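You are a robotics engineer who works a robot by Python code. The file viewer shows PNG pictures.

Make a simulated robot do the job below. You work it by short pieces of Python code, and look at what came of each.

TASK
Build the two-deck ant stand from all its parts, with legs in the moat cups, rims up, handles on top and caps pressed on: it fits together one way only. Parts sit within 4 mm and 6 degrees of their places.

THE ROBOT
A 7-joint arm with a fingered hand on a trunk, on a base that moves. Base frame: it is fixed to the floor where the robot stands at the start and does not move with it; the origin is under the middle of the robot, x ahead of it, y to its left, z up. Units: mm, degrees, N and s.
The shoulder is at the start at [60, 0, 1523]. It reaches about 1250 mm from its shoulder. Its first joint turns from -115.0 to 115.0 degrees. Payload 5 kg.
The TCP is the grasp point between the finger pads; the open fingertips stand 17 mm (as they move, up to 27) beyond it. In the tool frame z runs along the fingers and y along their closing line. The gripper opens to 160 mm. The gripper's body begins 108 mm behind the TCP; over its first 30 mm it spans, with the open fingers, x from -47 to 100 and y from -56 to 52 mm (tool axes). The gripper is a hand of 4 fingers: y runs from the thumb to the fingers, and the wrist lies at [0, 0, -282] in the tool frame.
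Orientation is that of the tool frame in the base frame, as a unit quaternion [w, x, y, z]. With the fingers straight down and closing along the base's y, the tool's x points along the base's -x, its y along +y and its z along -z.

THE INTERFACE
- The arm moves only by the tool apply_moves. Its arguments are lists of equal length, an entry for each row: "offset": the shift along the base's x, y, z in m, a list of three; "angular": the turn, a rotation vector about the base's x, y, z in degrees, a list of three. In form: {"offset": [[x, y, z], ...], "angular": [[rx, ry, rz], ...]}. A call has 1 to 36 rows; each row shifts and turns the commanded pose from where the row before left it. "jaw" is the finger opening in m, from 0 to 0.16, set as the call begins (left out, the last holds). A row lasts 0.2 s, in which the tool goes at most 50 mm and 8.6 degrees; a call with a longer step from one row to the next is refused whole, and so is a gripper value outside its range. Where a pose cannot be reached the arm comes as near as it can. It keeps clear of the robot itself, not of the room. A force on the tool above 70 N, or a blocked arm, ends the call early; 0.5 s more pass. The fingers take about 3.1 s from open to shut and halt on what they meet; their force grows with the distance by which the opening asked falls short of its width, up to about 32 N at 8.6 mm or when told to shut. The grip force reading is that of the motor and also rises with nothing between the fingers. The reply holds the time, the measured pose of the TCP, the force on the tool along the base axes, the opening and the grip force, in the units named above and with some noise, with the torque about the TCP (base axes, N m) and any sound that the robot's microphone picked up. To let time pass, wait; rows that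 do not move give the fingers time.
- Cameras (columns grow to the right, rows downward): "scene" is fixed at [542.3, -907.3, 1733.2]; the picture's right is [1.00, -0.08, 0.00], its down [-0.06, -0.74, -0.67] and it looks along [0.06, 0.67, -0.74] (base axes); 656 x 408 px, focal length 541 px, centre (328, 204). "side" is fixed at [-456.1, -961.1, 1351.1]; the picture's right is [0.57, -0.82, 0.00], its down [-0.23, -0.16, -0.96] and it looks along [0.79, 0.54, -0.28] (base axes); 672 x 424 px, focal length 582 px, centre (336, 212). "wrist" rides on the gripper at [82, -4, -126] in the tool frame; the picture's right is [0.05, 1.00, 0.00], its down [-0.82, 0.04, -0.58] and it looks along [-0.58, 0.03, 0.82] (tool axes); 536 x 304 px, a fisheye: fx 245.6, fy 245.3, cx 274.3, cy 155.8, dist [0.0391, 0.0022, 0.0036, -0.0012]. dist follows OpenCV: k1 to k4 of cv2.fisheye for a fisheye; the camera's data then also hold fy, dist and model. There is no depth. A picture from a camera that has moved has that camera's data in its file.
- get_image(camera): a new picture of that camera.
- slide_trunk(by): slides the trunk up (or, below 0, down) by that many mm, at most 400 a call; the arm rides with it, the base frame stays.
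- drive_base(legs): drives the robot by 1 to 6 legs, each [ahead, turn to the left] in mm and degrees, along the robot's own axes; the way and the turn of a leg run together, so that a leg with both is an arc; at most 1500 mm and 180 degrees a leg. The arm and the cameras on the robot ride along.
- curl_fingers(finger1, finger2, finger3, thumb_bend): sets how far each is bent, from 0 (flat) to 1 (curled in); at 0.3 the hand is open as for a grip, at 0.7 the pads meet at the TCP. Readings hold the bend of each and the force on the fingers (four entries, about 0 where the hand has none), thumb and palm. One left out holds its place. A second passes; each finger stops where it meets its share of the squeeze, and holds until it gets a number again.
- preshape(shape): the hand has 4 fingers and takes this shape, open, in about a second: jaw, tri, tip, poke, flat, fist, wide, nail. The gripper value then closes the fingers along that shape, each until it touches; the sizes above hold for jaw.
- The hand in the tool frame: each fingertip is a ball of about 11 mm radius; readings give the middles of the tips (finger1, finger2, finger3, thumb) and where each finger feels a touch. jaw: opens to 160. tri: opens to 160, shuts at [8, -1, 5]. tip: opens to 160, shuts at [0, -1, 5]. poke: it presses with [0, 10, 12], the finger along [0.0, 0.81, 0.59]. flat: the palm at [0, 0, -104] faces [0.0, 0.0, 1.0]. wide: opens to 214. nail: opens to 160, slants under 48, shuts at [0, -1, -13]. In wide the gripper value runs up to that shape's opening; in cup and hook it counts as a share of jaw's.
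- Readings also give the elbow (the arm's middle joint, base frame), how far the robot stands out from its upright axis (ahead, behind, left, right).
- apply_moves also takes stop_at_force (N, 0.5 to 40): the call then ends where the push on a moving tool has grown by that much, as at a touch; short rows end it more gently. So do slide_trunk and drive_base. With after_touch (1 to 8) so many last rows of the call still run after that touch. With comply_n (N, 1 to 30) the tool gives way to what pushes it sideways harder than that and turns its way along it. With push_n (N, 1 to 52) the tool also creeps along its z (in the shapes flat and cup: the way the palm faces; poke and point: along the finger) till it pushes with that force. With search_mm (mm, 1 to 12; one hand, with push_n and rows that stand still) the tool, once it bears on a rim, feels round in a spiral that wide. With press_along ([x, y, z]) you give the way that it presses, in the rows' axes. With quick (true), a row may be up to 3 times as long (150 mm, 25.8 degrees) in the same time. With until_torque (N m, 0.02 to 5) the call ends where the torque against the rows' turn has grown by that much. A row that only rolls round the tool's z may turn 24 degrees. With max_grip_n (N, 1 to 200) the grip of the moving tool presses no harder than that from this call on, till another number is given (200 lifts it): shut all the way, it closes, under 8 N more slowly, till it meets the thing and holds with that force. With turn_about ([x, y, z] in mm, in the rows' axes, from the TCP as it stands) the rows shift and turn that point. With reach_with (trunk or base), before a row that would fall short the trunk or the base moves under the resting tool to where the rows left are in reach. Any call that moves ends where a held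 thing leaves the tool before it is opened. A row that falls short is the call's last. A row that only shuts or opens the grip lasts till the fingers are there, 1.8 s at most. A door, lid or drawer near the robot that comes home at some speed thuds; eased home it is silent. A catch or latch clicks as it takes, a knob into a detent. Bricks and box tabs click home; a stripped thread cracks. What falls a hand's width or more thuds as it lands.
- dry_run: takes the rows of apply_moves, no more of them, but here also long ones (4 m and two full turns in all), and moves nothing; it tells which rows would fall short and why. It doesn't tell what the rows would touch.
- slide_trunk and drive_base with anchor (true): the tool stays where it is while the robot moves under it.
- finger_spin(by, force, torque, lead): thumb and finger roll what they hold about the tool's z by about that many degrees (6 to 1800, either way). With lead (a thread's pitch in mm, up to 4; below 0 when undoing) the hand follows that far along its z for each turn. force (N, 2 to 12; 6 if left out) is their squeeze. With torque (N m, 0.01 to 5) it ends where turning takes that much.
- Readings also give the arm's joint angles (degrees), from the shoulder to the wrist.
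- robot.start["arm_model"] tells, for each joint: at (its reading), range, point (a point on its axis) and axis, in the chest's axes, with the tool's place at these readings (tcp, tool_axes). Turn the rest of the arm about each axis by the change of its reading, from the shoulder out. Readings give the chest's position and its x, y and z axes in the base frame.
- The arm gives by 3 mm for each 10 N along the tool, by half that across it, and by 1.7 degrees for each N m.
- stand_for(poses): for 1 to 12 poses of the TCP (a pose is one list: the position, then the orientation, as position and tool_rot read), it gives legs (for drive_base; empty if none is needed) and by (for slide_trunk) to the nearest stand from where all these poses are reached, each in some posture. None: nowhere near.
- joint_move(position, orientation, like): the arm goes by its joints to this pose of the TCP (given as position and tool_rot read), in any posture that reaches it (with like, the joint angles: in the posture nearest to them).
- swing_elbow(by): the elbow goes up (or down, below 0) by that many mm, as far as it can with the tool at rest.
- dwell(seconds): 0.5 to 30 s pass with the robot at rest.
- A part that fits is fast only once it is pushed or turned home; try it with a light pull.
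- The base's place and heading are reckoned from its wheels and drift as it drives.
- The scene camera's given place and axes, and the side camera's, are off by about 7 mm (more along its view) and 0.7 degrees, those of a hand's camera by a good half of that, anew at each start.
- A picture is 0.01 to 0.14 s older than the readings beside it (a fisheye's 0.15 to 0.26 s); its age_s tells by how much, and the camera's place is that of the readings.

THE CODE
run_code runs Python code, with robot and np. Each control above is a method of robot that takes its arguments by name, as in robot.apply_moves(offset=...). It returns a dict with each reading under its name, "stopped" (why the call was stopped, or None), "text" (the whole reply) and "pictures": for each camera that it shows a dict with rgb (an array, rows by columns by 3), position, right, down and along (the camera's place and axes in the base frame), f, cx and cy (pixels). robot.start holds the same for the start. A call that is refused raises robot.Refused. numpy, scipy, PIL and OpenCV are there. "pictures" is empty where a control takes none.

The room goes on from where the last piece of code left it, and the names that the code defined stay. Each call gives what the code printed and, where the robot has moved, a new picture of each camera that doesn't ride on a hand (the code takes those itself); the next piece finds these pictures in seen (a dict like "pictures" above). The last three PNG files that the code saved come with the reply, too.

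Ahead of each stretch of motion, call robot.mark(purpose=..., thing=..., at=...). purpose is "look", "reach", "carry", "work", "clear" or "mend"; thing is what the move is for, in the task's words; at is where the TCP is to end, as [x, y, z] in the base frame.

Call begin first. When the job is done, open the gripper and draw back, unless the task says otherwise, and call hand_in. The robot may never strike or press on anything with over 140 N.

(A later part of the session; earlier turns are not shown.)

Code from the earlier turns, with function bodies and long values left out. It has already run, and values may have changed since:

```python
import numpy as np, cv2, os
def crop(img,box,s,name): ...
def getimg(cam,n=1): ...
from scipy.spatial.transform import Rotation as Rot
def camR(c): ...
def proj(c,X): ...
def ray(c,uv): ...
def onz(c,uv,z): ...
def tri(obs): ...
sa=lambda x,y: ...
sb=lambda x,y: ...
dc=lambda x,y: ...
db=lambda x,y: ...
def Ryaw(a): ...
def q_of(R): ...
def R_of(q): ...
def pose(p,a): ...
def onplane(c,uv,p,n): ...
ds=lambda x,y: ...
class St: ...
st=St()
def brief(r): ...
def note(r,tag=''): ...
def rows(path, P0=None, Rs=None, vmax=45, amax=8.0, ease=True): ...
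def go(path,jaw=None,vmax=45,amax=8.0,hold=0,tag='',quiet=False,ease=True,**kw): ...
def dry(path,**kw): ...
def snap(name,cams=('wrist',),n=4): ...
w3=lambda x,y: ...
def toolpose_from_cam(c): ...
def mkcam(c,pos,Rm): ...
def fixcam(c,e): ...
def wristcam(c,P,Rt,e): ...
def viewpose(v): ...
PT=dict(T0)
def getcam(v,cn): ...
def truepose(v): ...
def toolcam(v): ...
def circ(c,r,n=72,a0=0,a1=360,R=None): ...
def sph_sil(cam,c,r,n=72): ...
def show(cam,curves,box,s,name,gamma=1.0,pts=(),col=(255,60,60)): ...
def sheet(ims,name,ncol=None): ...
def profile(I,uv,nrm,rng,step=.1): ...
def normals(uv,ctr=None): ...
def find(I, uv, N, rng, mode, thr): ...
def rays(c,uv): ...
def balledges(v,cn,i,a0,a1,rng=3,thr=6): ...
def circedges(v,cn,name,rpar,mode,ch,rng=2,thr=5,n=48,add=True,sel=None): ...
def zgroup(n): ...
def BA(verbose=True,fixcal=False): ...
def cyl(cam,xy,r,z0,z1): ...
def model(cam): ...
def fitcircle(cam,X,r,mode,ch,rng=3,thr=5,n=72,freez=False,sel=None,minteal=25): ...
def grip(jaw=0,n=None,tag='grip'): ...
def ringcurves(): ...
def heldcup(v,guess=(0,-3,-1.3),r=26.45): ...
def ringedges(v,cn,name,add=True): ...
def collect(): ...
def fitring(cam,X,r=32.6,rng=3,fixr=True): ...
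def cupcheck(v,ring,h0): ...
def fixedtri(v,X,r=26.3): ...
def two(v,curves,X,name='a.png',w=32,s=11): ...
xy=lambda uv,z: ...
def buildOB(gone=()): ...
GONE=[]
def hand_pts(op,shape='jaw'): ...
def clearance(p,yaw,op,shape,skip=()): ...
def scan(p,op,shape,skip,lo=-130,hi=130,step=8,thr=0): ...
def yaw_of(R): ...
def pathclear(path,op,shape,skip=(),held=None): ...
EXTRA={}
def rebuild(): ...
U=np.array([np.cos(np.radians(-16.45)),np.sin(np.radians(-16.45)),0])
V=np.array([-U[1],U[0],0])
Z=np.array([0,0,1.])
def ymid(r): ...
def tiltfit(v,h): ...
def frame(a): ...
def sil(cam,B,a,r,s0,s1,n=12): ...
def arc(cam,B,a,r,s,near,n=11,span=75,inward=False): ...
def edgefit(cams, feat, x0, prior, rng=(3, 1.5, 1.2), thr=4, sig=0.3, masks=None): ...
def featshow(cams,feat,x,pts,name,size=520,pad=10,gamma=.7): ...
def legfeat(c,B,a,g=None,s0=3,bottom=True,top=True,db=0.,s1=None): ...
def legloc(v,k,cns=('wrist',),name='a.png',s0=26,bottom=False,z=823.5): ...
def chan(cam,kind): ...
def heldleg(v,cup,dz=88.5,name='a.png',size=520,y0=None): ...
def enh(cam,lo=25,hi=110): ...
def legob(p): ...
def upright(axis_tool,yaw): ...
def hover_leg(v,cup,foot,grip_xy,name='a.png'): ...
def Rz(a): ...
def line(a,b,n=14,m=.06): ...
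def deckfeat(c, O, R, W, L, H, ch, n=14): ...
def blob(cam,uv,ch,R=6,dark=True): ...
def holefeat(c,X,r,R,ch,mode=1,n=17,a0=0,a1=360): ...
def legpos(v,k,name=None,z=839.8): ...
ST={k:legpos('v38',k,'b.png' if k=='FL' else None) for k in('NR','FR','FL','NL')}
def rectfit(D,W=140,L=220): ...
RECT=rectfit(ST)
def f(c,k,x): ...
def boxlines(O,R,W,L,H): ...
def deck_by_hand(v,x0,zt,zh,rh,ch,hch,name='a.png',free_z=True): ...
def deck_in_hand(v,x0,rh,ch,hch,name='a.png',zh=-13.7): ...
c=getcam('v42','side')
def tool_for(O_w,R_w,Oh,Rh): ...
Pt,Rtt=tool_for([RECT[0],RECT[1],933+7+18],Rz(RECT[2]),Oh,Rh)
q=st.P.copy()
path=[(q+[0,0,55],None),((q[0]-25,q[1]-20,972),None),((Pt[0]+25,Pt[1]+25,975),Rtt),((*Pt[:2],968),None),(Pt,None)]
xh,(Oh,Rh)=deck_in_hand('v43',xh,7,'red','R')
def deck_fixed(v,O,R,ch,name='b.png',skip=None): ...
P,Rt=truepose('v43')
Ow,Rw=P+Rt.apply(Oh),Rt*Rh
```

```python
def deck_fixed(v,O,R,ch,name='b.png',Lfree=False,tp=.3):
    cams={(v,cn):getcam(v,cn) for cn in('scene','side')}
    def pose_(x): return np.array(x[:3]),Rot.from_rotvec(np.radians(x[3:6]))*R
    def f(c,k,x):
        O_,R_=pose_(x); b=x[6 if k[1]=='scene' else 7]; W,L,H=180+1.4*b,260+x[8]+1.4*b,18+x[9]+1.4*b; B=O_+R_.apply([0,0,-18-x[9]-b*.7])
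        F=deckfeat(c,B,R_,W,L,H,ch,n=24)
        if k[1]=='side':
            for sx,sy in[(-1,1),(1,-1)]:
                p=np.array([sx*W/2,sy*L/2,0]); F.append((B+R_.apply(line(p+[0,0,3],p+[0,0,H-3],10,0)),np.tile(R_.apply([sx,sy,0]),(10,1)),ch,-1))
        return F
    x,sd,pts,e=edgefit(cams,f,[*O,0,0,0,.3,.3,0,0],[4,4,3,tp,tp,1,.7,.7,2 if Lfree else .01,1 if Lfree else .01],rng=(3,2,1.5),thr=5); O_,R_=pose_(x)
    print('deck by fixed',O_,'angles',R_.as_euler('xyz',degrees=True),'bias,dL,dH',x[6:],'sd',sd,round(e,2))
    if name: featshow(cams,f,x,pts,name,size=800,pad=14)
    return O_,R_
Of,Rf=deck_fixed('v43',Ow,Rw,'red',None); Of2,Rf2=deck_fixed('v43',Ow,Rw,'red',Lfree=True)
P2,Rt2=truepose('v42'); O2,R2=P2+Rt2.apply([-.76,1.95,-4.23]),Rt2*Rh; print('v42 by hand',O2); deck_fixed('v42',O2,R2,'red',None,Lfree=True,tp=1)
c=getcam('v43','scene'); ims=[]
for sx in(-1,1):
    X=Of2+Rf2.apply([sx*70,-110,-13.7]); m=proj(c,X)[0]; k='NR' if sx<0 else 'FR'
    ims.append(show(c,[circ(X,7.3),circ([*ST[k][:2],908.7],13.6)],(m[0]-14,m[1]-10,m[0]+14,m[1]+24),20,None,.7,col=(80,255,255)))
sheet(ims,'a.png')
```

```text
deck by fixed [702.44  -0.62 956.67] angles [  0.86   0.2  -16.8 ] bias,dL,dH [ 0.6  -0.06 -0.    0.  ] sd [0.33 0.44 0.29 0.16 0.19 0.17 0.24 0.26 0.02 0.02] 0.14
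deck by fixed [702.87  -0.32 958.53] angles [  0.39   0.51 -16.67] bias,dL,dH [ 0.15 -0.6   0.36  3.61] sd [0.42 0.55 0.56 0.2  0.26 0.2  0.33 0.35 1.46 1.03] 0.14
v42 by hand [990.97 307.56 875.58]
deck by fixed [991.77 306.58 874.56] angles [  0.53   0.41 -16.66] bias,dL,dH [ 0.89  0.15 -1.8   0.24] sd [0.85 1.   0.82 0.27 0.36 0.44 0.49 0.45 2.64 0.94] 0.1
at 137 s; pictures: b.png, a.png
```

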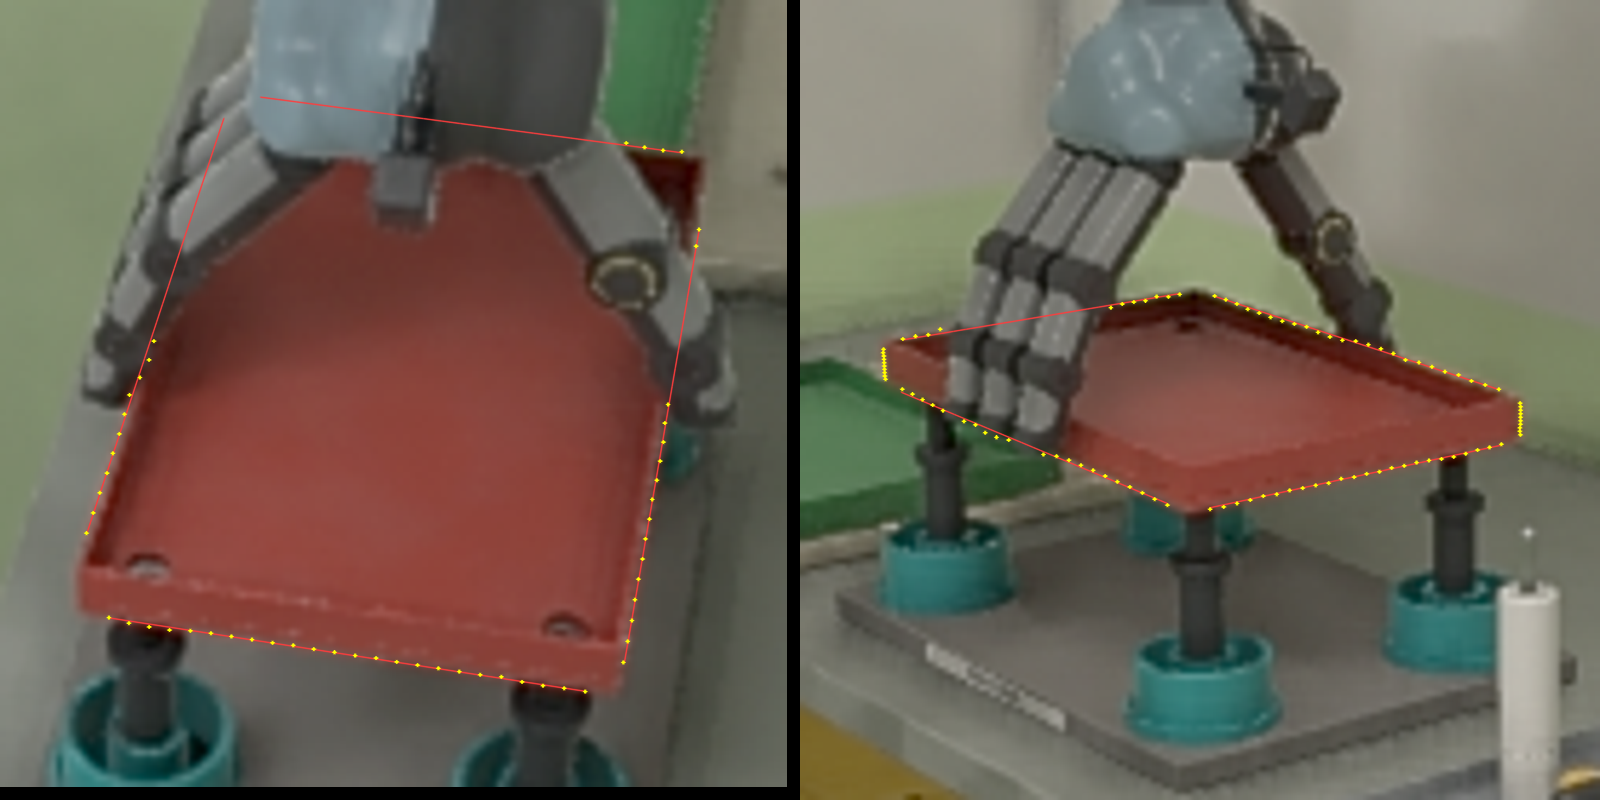

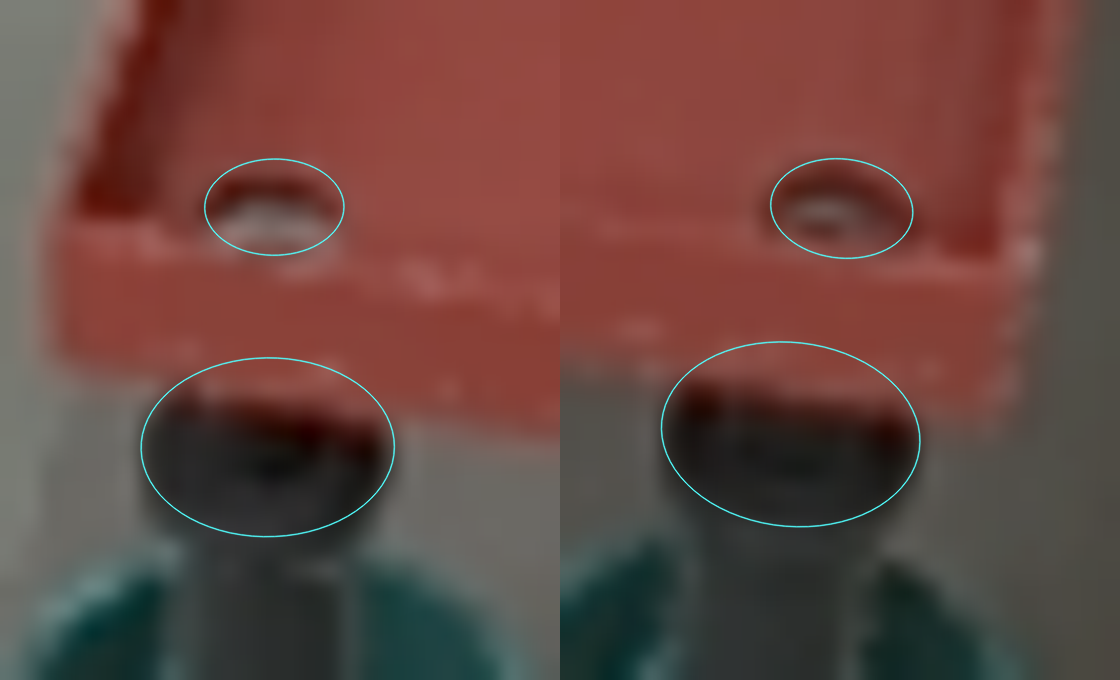

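```python
d=np.array([-1.4,0.7,0]); Rn=Rot.from_rotvec(np.radians(-0.4*U-0.2*V+0.12*Z))*st.R
r=go([(st.P+d-1.5*Z,Rn),(st.P+d-36*Z,None)],vmax=3.2,ease=False,stop_at_force=4)
snap('v44',('wrist','scene','side'),n=6)
xh,(Oh,Rh)=deck_in_hand('v44',xh,7,'red','R')
P,Rt=truepose('v44'); Ow,Rw=P+Rt.apply(Oh),Rt*Rh; print('deck by hand',Ow,Rw.as_euler('xyz',degrees=True))
Of,Rf=deck_fixed('v44',Ow,Rw,'red')
```

```text
cmd [702.1   1.  925.6] stopped: stopped in row 12: the force on the tool changed by as much as was asked; the commanded pose now lies on the row's line, as far along as the tool got | time_s: 139.7 | position: [702.1, 1.0, 925.6] | tool_rot: [0.001, -0.599, 0.801, -0.003] | contact_force: [-0.5, -0.5, -1.6] | moment: [0.01, 0.11, 0.02] | width: 177.5 | grasp_force: 25.2 | finger forces: [8.8, 8.2, 7.1, 0.0, 23.5, 0.0] | fingertips: [[30.4, 100.4, 0.9], [-0.3, 99.9, 0.1], [-29.6, 99.1, 0.8], [0.0, -101.2, -0.8]] | joint angles: [41.2, 71.7, 47.8, 119.8, 85.9, -44.9, 89.7]
  >> touch: [[30.0, 89.8, -4.7], [0.5, 89.4, -6.2], [-31.0, 90.2, -6.0], [0.9, -90.1, -5.9]]
  >> joints allow a turn about the tool's z of: [80.0, -260.0]
  >> stopped in row 12: the force on the tool changed by as much as was asked; the commanded pose now lies on the row's line, as far along as the tool got
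deck in tool [-0.71  0.93 -3.11 -0.19 -0.13  0.18] sd [0.5  0.21 0.12 0.18 0.09 0.07] 0.13
deck by hand [701.35   1.7  928.68] [ -0.04  -0.08 -16.63]
deck by fixed [701.17   0.32 928.59] angles [  0.35  -0.31 -16.83] bias,dL,dH [ 0.62  0.36 -0.    0.  ] sd [0.31 0.42 0.37 0.19 0.21 0.16 0.25 0.25 0.02 0.02] 0.14
at 140 s; pictures: scene, side, a.png, b.png
```

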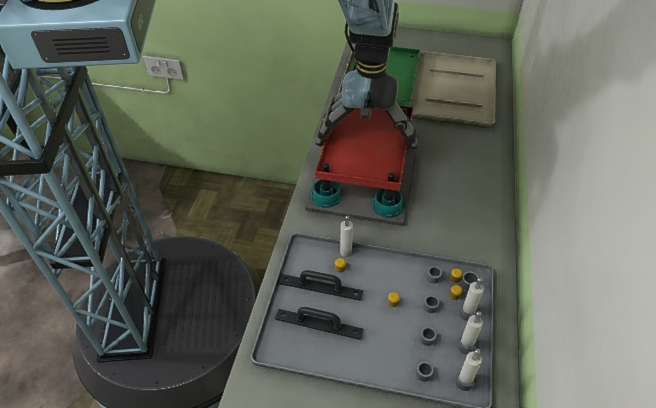

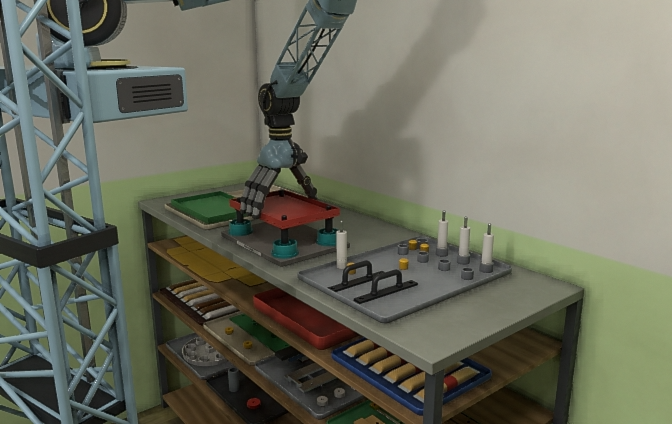

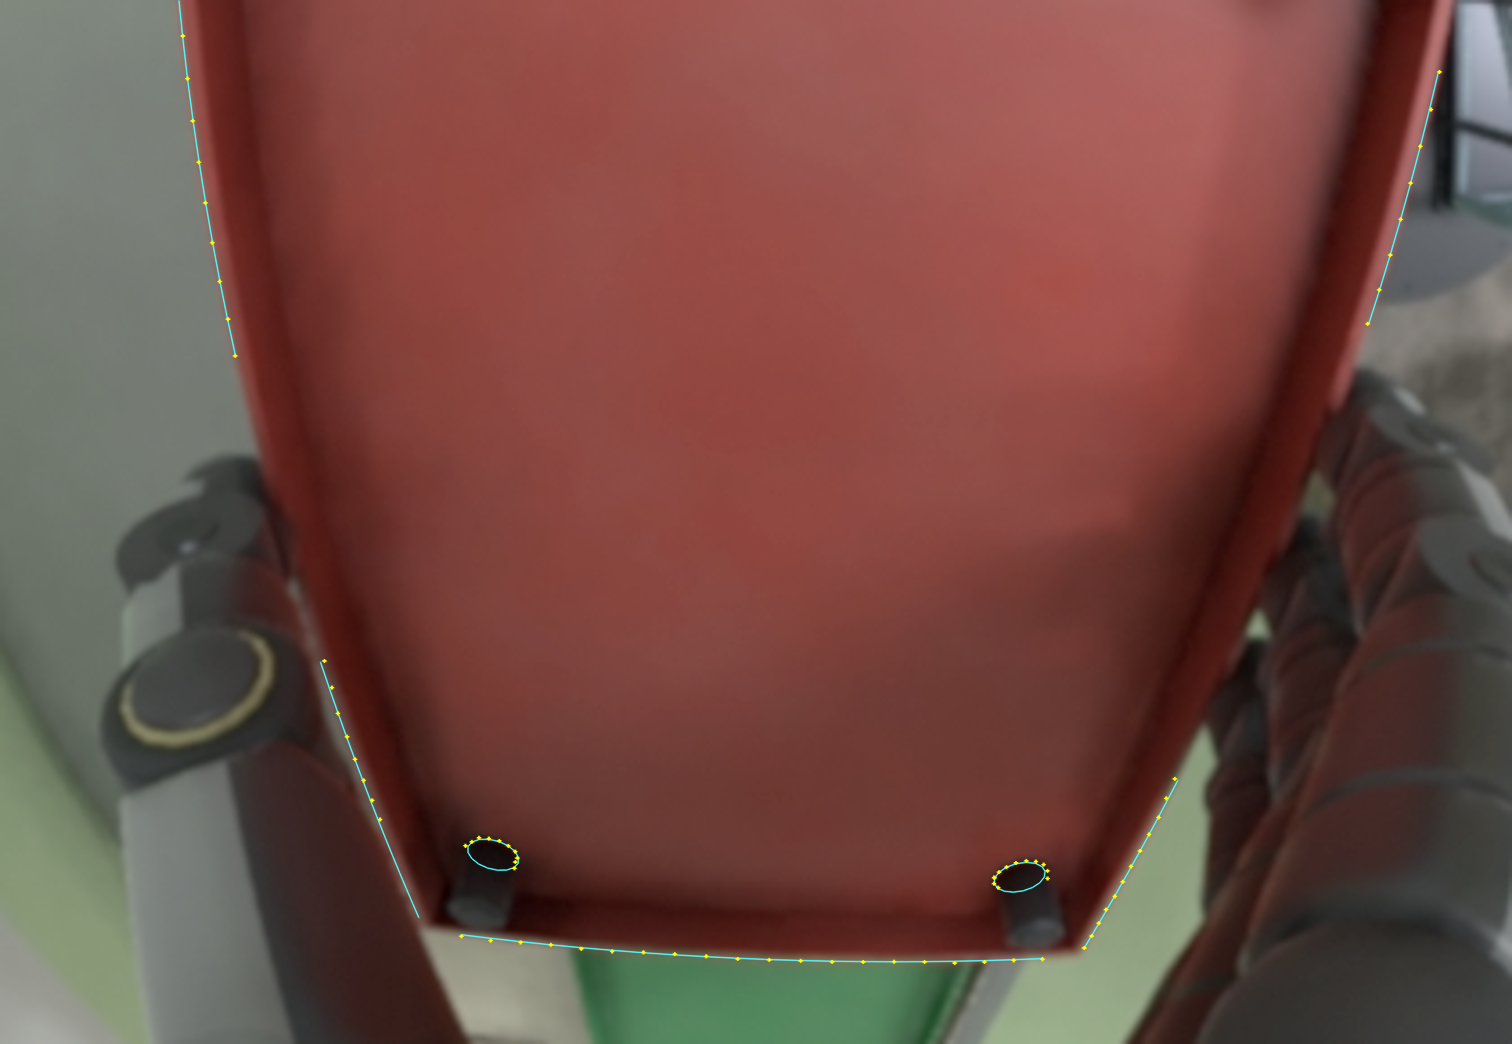

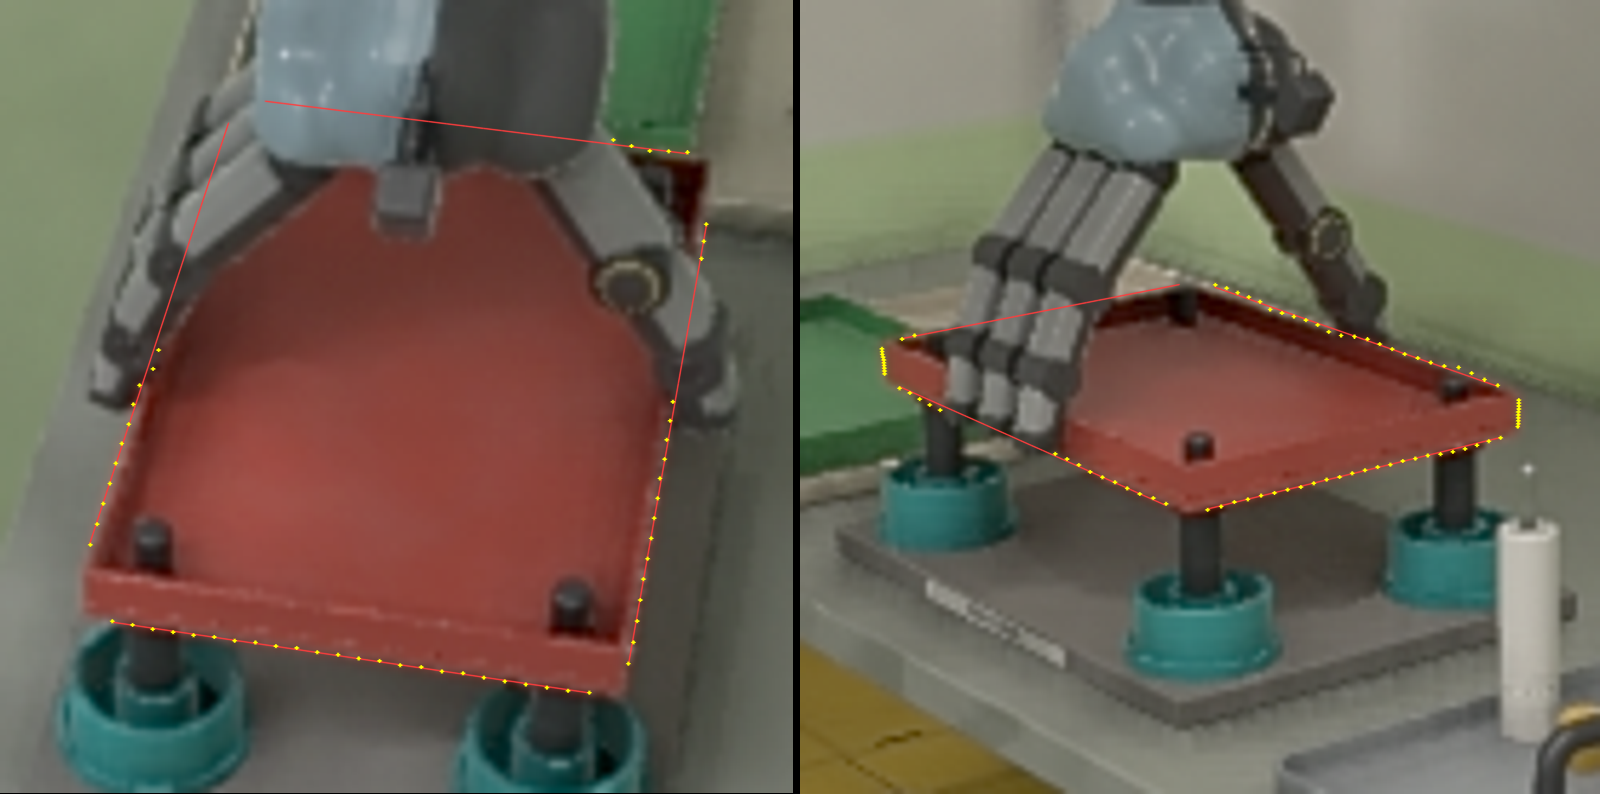

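```python
import inspect
print(PT); print(GONE); print(EXTRA.keys() if isinstance(EXTRA,dict) else EXTRA); print(ST); print(st.P, yaw_of(st.R))
```

```text
{'postF': array([ 631.74, -235.33,  937.69]), 'post1': array([ 847.05, -398.42,  937.9 ]), 'post2': array([ 827.4 , -463.99,  937.55]), 'post3': array([ 807.6 , -529.92,  937.76]), 'leg1': array([ 780.9 , -376.3 ,  917.62]), 'leg2': array([ 759.88, -443.72,  917.77]), 'leg3': array([ 740.28, -509.54,  917.07]), 'legF': array([ 612.58, -475.4 ,  917.36]), 'cupA': array([ 549.53, -243.39,  852.91]), 'cupB': array([ 698.36, -277.88,  853.07]), 'cupC': array([ 525.06, -452.44,  853.17]), 'cupD': array([ 690.49, -460.8 ,  853.1 ]), 'capA': array([ 616.44, -273.28,  845.04]), 'capB': array([ 710.33, -361.51,  844.72]), 'capC': array([ 841.23, -317.81,  844.78]), 'ringNL': array([664.86, 126.47, 839.27]), 'ringFL': array([799.08,  86.67, 839.22]), 'ringNR': array([602.17, -84.32, 839.29]), 'ringFR': array([ 736.56, -124.27,  839.22]), 'g1': array([749.86, 514.71, 848.95]), 'g2': array([921.12, 464.9 , 848.9 ]), 'g3': array([851.32, 219.97, 849.  ]), 'g4': array([676.74, 268.7 , 848.83]), 'r1': array([944.29, 457.21, 848.65]), 'r2': array([1115.71,  407.46,  848.83]), 'r3': array([1041.71,  159.75,  849.  ]), 'r4': array([869.25, 207.19, 849.11]), 'h2a': array([ 497.64, -375.28,  828.49]), 'h2b': array([ 630.01, -422.68,  830.14]), 'boardNR': array([ 553.6 , -111.64,  833.88]), 'boardNL': array([638.94, 175.13, 833.29]), 'holdL': array([ 799.69, -311.81,  842.51]), 'h1a': array([ 506.36, -295.18,  827.  ]), 'h1b': array([ 639.68, -340.54,  829.47]), 'capD': array([ 831.63, -355.56,  844.  ]), 'holdP': array([ 866.94, -331.17,  844.15]), 'cupC2': array([ 557.69, -466.51,  853.9 ]), 'hc9': array([600.64, -85.45, 951.1 ]), 'cupE':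 array([ 557.49, -465.6 ,  853.06]), 'CUPNR': array([602.86, -84.37, 865.48]), 'CUPNL': array([665.54, 126.63, 865.41]), 'CUPFR': array([ 735.79, -124.75,  865.43]), 'CUPFL': array([799.02,  86.94, 865.47]), 'rhF': array([1092.22,  397.15,  828.37]), 'rhN': array([955.61, 436.46, 829.6 ]), 'ghF': array([894.37, 455.03, 830.01])}
['cupA', 'cupB', 'cupD', 'leg1', 'leg2', 'leg3', 'legF']
dict_keys(['CUPNR', 'CUPNL', 'deckg', 'deckr', 'CUPFR', 'CUPFL', 'LEGFL', 'LEGNL', 'LEGFR', 'LEGNR'])
{'NR': array([603.29, -84.77, 838.96]), 'FR': array([ 736.08, -124.03,  838.81]), 'FL': array([798.91,  86.45, 838.97]), 'NL': array([665.39, 125.22, 839.32])}
[702.1   1.  925.6] 73.75821043605397
at 140 s; pictures: none, as the robot has not moved
```

```python
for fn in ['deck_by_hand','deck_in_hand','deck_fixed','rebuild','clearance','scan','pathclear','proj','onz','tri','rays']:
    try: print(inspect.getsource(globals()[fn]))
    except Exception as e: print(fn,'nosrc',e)
for k,v in EXTRA.items(): print(k, type(v), np.shape(v))
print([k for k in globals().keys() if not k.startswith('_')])
```

```text
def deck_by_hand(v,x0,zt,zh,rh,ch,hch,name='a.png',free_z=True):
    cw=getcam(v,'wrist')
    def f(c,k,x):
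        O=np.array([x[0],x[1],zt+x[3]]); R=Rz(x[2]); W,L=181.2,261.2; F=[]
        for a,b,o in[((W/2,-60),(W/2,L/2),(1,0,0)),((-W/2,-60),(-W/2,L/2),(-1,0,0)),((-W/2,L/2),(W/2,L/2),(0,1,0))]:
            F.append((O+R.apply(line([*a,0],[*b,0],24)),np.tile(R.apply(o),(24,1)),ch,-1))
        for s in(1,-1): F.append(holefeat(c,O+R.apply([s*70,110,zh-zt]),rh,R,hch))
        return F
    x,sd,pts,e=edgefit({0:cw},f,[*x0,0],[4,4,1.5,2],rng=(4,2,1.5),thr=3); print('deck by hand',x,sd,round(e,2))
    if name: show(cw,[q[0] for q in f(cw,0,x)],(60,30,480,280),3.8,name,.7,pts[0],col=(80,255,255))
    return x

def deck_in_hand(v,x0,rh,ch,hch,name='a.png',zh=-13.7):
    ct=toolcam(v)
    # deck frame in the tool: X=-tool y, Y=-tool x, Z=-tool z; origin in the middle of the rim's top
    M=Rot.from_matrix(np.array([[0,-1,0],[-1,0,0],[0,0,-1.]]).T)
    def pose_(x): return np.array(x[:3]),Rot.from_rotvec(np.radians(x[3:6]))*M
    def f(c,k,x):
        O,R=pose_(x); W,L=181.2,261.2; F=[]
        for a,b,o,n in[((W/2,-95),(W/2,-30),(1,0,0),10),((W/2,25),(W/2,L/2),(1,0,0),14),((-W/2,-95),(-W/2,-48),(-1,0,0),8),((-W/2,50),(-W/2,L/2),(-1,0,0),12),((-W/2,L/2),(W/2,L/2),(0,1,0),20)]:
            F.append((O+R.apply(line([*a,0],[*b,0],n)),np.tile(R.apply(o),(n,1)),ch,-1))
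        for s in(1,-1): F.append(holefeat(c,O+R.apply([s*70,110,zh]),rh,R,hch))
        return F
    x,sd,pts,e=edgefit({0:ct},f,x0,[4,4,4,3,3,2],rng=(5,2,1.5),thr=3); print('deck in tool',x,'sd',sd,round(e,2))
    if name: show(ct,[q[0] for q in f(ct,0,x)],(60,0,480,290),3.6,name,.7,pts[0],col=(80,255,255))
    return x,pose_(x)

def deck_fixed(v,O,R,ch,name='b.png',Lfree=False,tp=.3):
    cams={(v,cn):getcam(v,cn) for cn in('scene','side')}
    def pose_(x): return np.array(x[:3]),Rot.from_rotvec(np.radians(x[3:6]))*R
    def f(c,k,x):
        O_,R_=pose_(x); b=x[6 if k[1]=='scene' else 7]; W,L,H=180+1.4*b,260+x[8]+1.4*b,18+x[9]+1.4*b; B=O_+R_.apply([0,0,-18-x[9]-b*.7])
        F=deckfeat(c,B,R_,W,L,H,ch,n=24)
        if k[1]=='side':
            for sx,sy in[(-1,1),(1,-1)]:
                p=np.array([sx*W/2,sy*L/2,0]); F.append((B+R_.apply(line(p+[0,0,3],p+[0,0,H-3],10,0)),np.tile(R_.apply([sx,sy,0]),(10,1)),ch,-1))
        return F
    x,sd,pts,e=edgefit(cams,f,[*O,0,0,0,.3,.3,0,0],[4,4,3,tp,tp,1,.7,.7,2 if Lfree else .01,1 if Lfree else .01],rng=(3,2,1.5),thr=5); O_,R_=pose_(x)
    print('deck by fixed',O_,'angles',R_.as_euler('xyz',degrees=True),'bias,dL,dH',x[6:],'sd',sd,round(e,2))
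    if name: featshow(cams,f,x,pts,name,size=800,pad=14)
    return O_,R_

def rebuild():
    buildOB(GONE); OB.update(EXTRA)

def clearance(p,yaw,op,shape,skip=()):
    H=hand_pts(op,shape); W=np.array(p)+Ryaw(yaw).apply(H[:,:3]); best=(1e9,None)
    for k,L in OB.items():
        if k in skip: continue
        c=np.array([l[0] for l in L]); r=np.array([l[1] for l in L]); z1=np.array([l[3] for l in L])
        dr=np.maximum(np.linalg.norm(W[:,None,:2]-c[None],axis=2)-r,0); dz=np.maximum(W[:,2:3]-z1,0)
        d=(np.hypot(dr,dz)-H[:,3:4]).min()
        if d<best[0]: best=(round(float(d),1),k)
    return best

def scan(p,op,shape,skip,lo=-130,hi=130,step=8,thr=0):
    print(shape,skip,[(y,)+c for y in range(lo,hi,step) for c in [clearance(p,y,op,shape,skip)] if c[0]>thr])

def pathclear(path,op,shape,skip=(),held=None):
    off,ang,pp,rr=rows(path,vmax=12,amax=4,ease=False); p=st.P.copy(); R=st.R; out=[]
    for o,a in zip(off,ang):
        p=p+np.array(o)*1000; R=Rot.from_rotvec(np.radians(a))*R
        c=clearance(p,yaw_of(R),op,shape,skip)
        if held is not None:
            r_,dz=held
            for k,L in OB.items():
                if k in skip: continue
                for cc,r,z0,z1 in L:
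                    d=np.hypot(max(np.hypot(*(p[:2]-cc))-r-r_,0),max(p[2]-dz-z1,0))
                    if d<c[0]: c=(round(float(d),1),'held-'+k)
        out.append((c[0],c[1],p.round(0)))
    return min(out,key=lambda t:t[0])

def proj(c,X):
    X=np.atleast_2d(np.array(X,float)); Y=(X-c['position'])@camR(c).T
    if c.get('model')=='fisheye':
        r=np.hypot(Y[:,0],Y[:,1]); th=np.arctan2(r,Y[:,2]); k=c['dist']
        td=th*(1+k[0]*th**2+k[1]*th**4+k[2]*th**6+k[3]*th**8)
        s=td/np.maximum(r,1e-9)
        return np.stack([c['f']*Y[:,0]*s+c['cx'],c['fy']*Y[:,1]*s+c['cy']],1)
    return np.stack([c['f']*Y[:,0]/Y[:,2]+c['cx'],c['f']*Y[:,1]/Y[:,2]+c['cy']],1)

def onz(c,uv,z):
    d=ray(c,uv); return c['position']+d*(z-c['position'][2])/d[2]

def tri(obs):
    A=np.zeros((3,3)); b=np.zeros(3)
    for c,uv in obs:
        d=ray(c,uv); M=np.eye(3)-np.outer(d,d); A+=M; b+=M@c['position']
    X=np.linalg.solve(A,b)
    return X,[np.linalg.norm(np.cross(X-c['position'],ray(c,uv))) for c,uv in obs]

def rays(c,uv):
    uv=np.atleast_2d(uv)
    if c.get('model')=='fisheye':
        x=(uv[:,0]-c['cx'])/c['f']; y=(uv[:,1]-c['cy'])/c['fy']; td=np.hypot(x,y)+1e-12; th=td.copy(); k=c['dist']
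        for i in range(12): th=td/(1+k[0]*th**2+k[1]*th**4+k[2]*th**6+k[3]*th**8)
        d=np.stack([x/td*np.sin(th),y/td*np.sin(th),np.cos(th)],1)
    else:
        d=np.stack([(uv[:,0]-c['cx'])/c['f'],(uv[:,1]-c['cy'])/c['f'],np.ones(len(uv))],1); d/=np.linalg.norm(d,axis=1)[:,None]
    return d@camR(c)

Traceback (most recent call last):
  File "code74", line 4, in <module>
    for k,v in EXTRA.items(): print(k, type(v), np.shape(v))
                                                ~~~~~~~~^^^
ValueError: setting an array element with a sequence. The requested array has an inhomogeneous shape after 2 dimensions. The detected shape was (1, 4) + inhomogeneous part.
at 140 s; pictures: none, as the robot has not moved
```

```python
snap('v45',cams=('wrist','scene','side'))
for cn,nm,s in(('scene','a.png',2.4),('side','b.png',2.4),('wrist','c.png',3)):
    c=getcam('v45',cn); h,w=c['rgb'].shape[:2]
    show(c,[],(0,0,w-1,h-1),s,nm,.8)
```

```text
at 140 s; pictures: a.png, b.png, c.png
```

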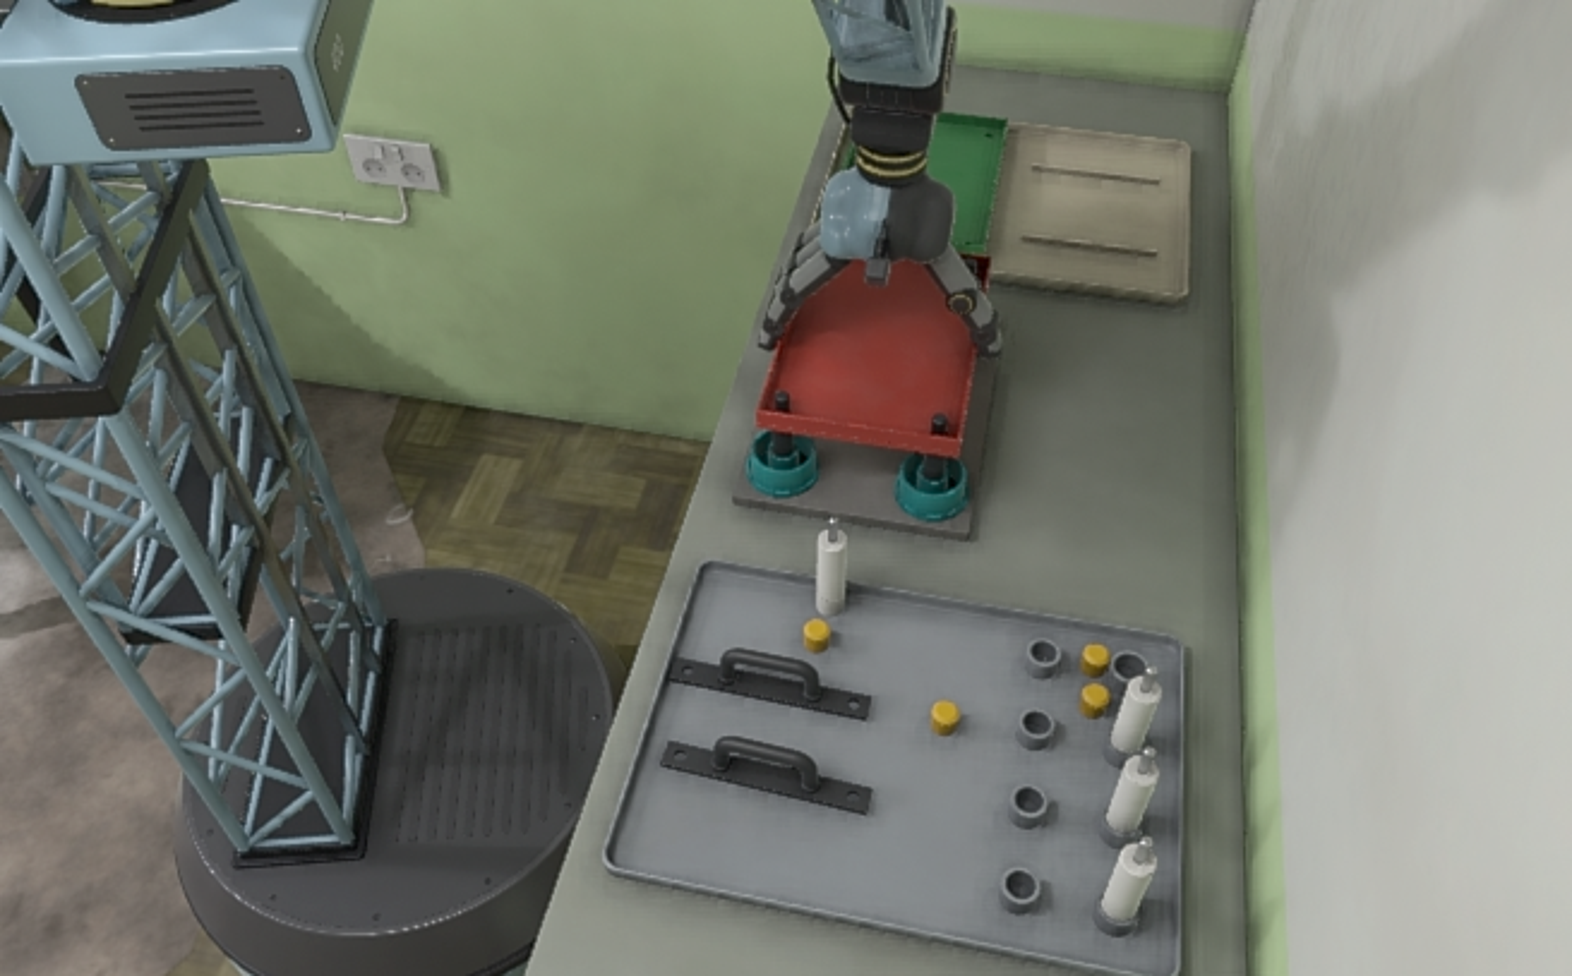

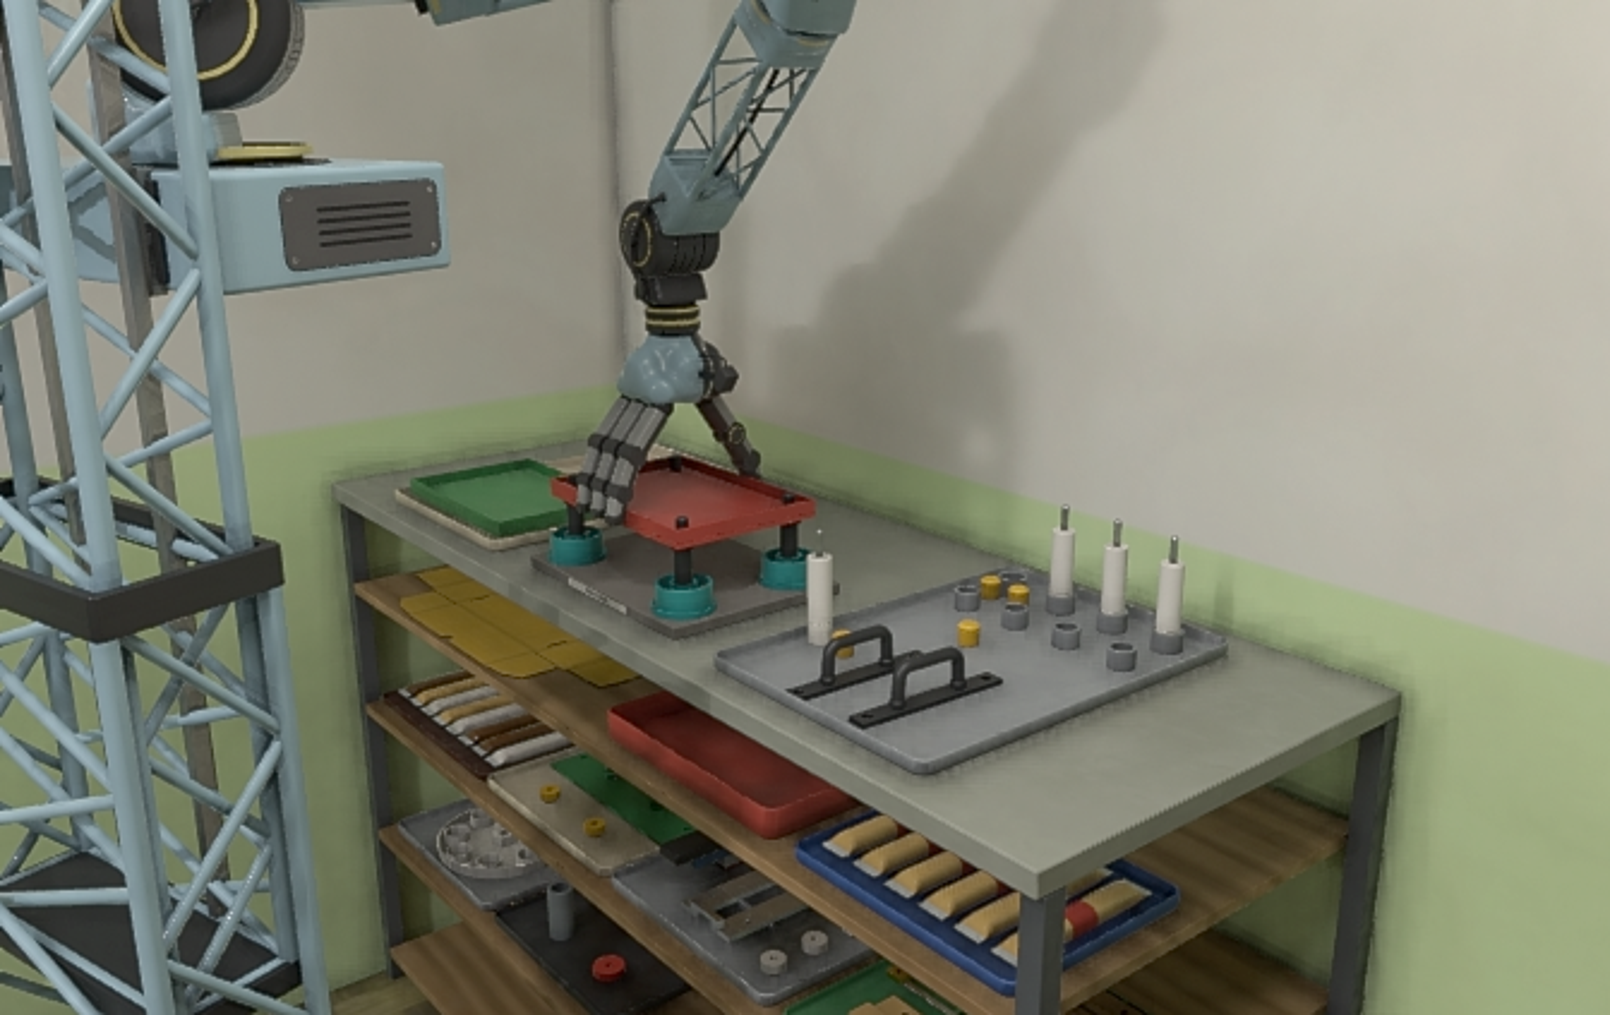

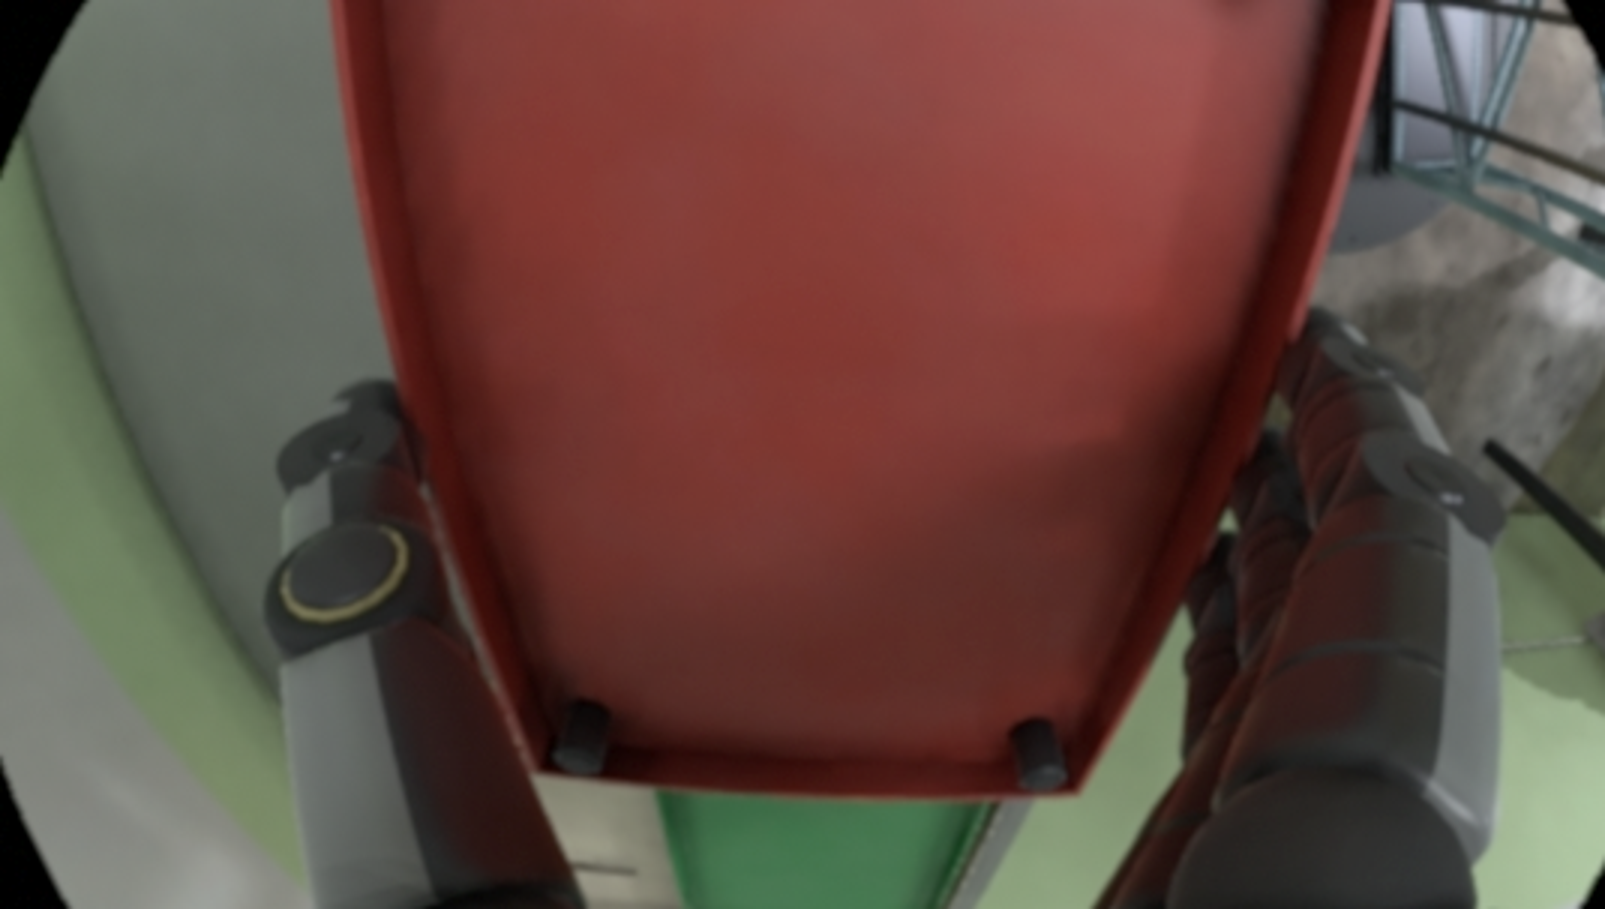

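```python
def deckob(c,yaw,z0,z1):
    R=Rz(yaw); cor=[np.array(c[:2])+R.apply([sx*89,sy*129,0])[:2] for sx,sy in[(-1,-1),(1,-1),(1,1),(-1,1)]]
    return [(cor[i]+(cor[(i+1)%4]-cor[i])*t,2,z0,z1) for i in range(4) for t in np.linspace(0,1,50)]
EXTRA['deckr']=deckob((701.2,.7),-16.7,910,929); rebuild()
def postfeat(c,B,a,db=0.,s0=3,s1=86,bottom=True,top=True,ch='gray',L=90):
    F=sil(c,B,a,11+db,s0,s1,14)
    if bottom: F+=arc(c,B,a,11+db,0,True,11,70)
    if top:
        for X,O in arc(c,B,a,11+db,L,False,15,85): F+=[(X[:4],O[:4]),(X[-4:],O[-4:])]
    return [(X,O,ch,-1) for X,O in F]
def postloc(v,k,cns=('scene','side'),name=None,s0=26,s1=86,bottom=False,top=False,tilt=.002,z=823.5):
    cams={(v,cn):getcam(v,cn) for cn in cns}
    def f(c,key,x): return postfeat(c,np.array([x[0],x[1],z+80])-80*frame([x[3],x[4],1]),frame([x[3],x[4],1]),x[2],s0,s1,bottom,top)
    x,sd,pts,e=edgefit(cams,f,[*PT[k][:2],0,0,0],[3,3,.5,tilt,tilt]); print(k,cns,x[:3],'tilt',np.degrees(x[3:]),'sd',sd,round(e,2),'prior',PT[k][:2])
    if name: featshow(cams,f,x,pts,name,size=600)
    return x[:2]
pf=postloc('v45','postF',name='a.png',s0=4,bottom=True)
for k in('post1','post2','post3'): postloc('v45',k,name='b.png' if k=='post1' else None,s0=30)
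AXP=np.array([0,-5.3,80.])
scan([*pf,908],46,'tip',('postF',),lo=-20,hi=200,step=10)
Rg=upright(AXP,70); Pg=np.r_[pf,903.]-Rg.apply([0,.5,5]); print(Pg)
P0=st.P.copy()
dry([(P0+[0,0,55],None),(Pg+[0,0,76],Rg),(Pg+[0,0,34],Rg)])
```

```text
postF ('scene', 'side') [ 632.07 -235.54    1.15] tilt [0.01 0.03] sd [0.28 0.38 0.19 0.   0.  ] 0.15 prior [ 631.74 -235.33]
post1 ('scene', 'side') [ 847.   -399.37    1.19] tilt [ 0.01 -0.02] sd [0.56 0.84 0.18 0.   0.  ] 0.13 prior [ 847.05 -398.42]
post2 ('scene', 'side') [ 827.12 -465.55    1.19] tilt [-0.02  0.  ] sd [0.47 0.61 0.17 0.   0.  ] 0.07 prior [ 827.4  -463.99]
post3 ('scene', 'side') [ 806.38 -529.31   -0.97] tilt [-0.   -0.01] sd [0.54 0.45 0.24 0.   0.  ] 0.15 prior [ 807.6  -529.92]
tip ('postF',) [(40, 10.5, 'deckr'), (50, 29.0, 'deckr'), (60, 49.7, 'deckr'), (70, 56.8, 'tray'), (80, 51.4, 'h1'), (90, 37.8, 'h1'), (100, 28.1, 'h1'), (110, 24.0, 'h1'), (120, 23.0, 'h1'), (130, 23.0, 'h1'), (140, 23.0, 'h1'), (150, 23.0, 'h1'), (160, 23.0, 'h1'), (170, 23.0, 'h1'), (180, 23.0, 'h1'), (190, 23.9, 'h1')]
[ 632.85 -235.82  907.96]
10 rows: every row is in reach
fingertips at the last pose, as now bent (base frame): [[528.0, -230.0, 947.0], [538.0, -202.0, 947.0], [549.0, -174.0, 947.0], [727.0, -271.0, 936.0]]
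at 140 s; pictures: scene, side, a.png, b.png
```

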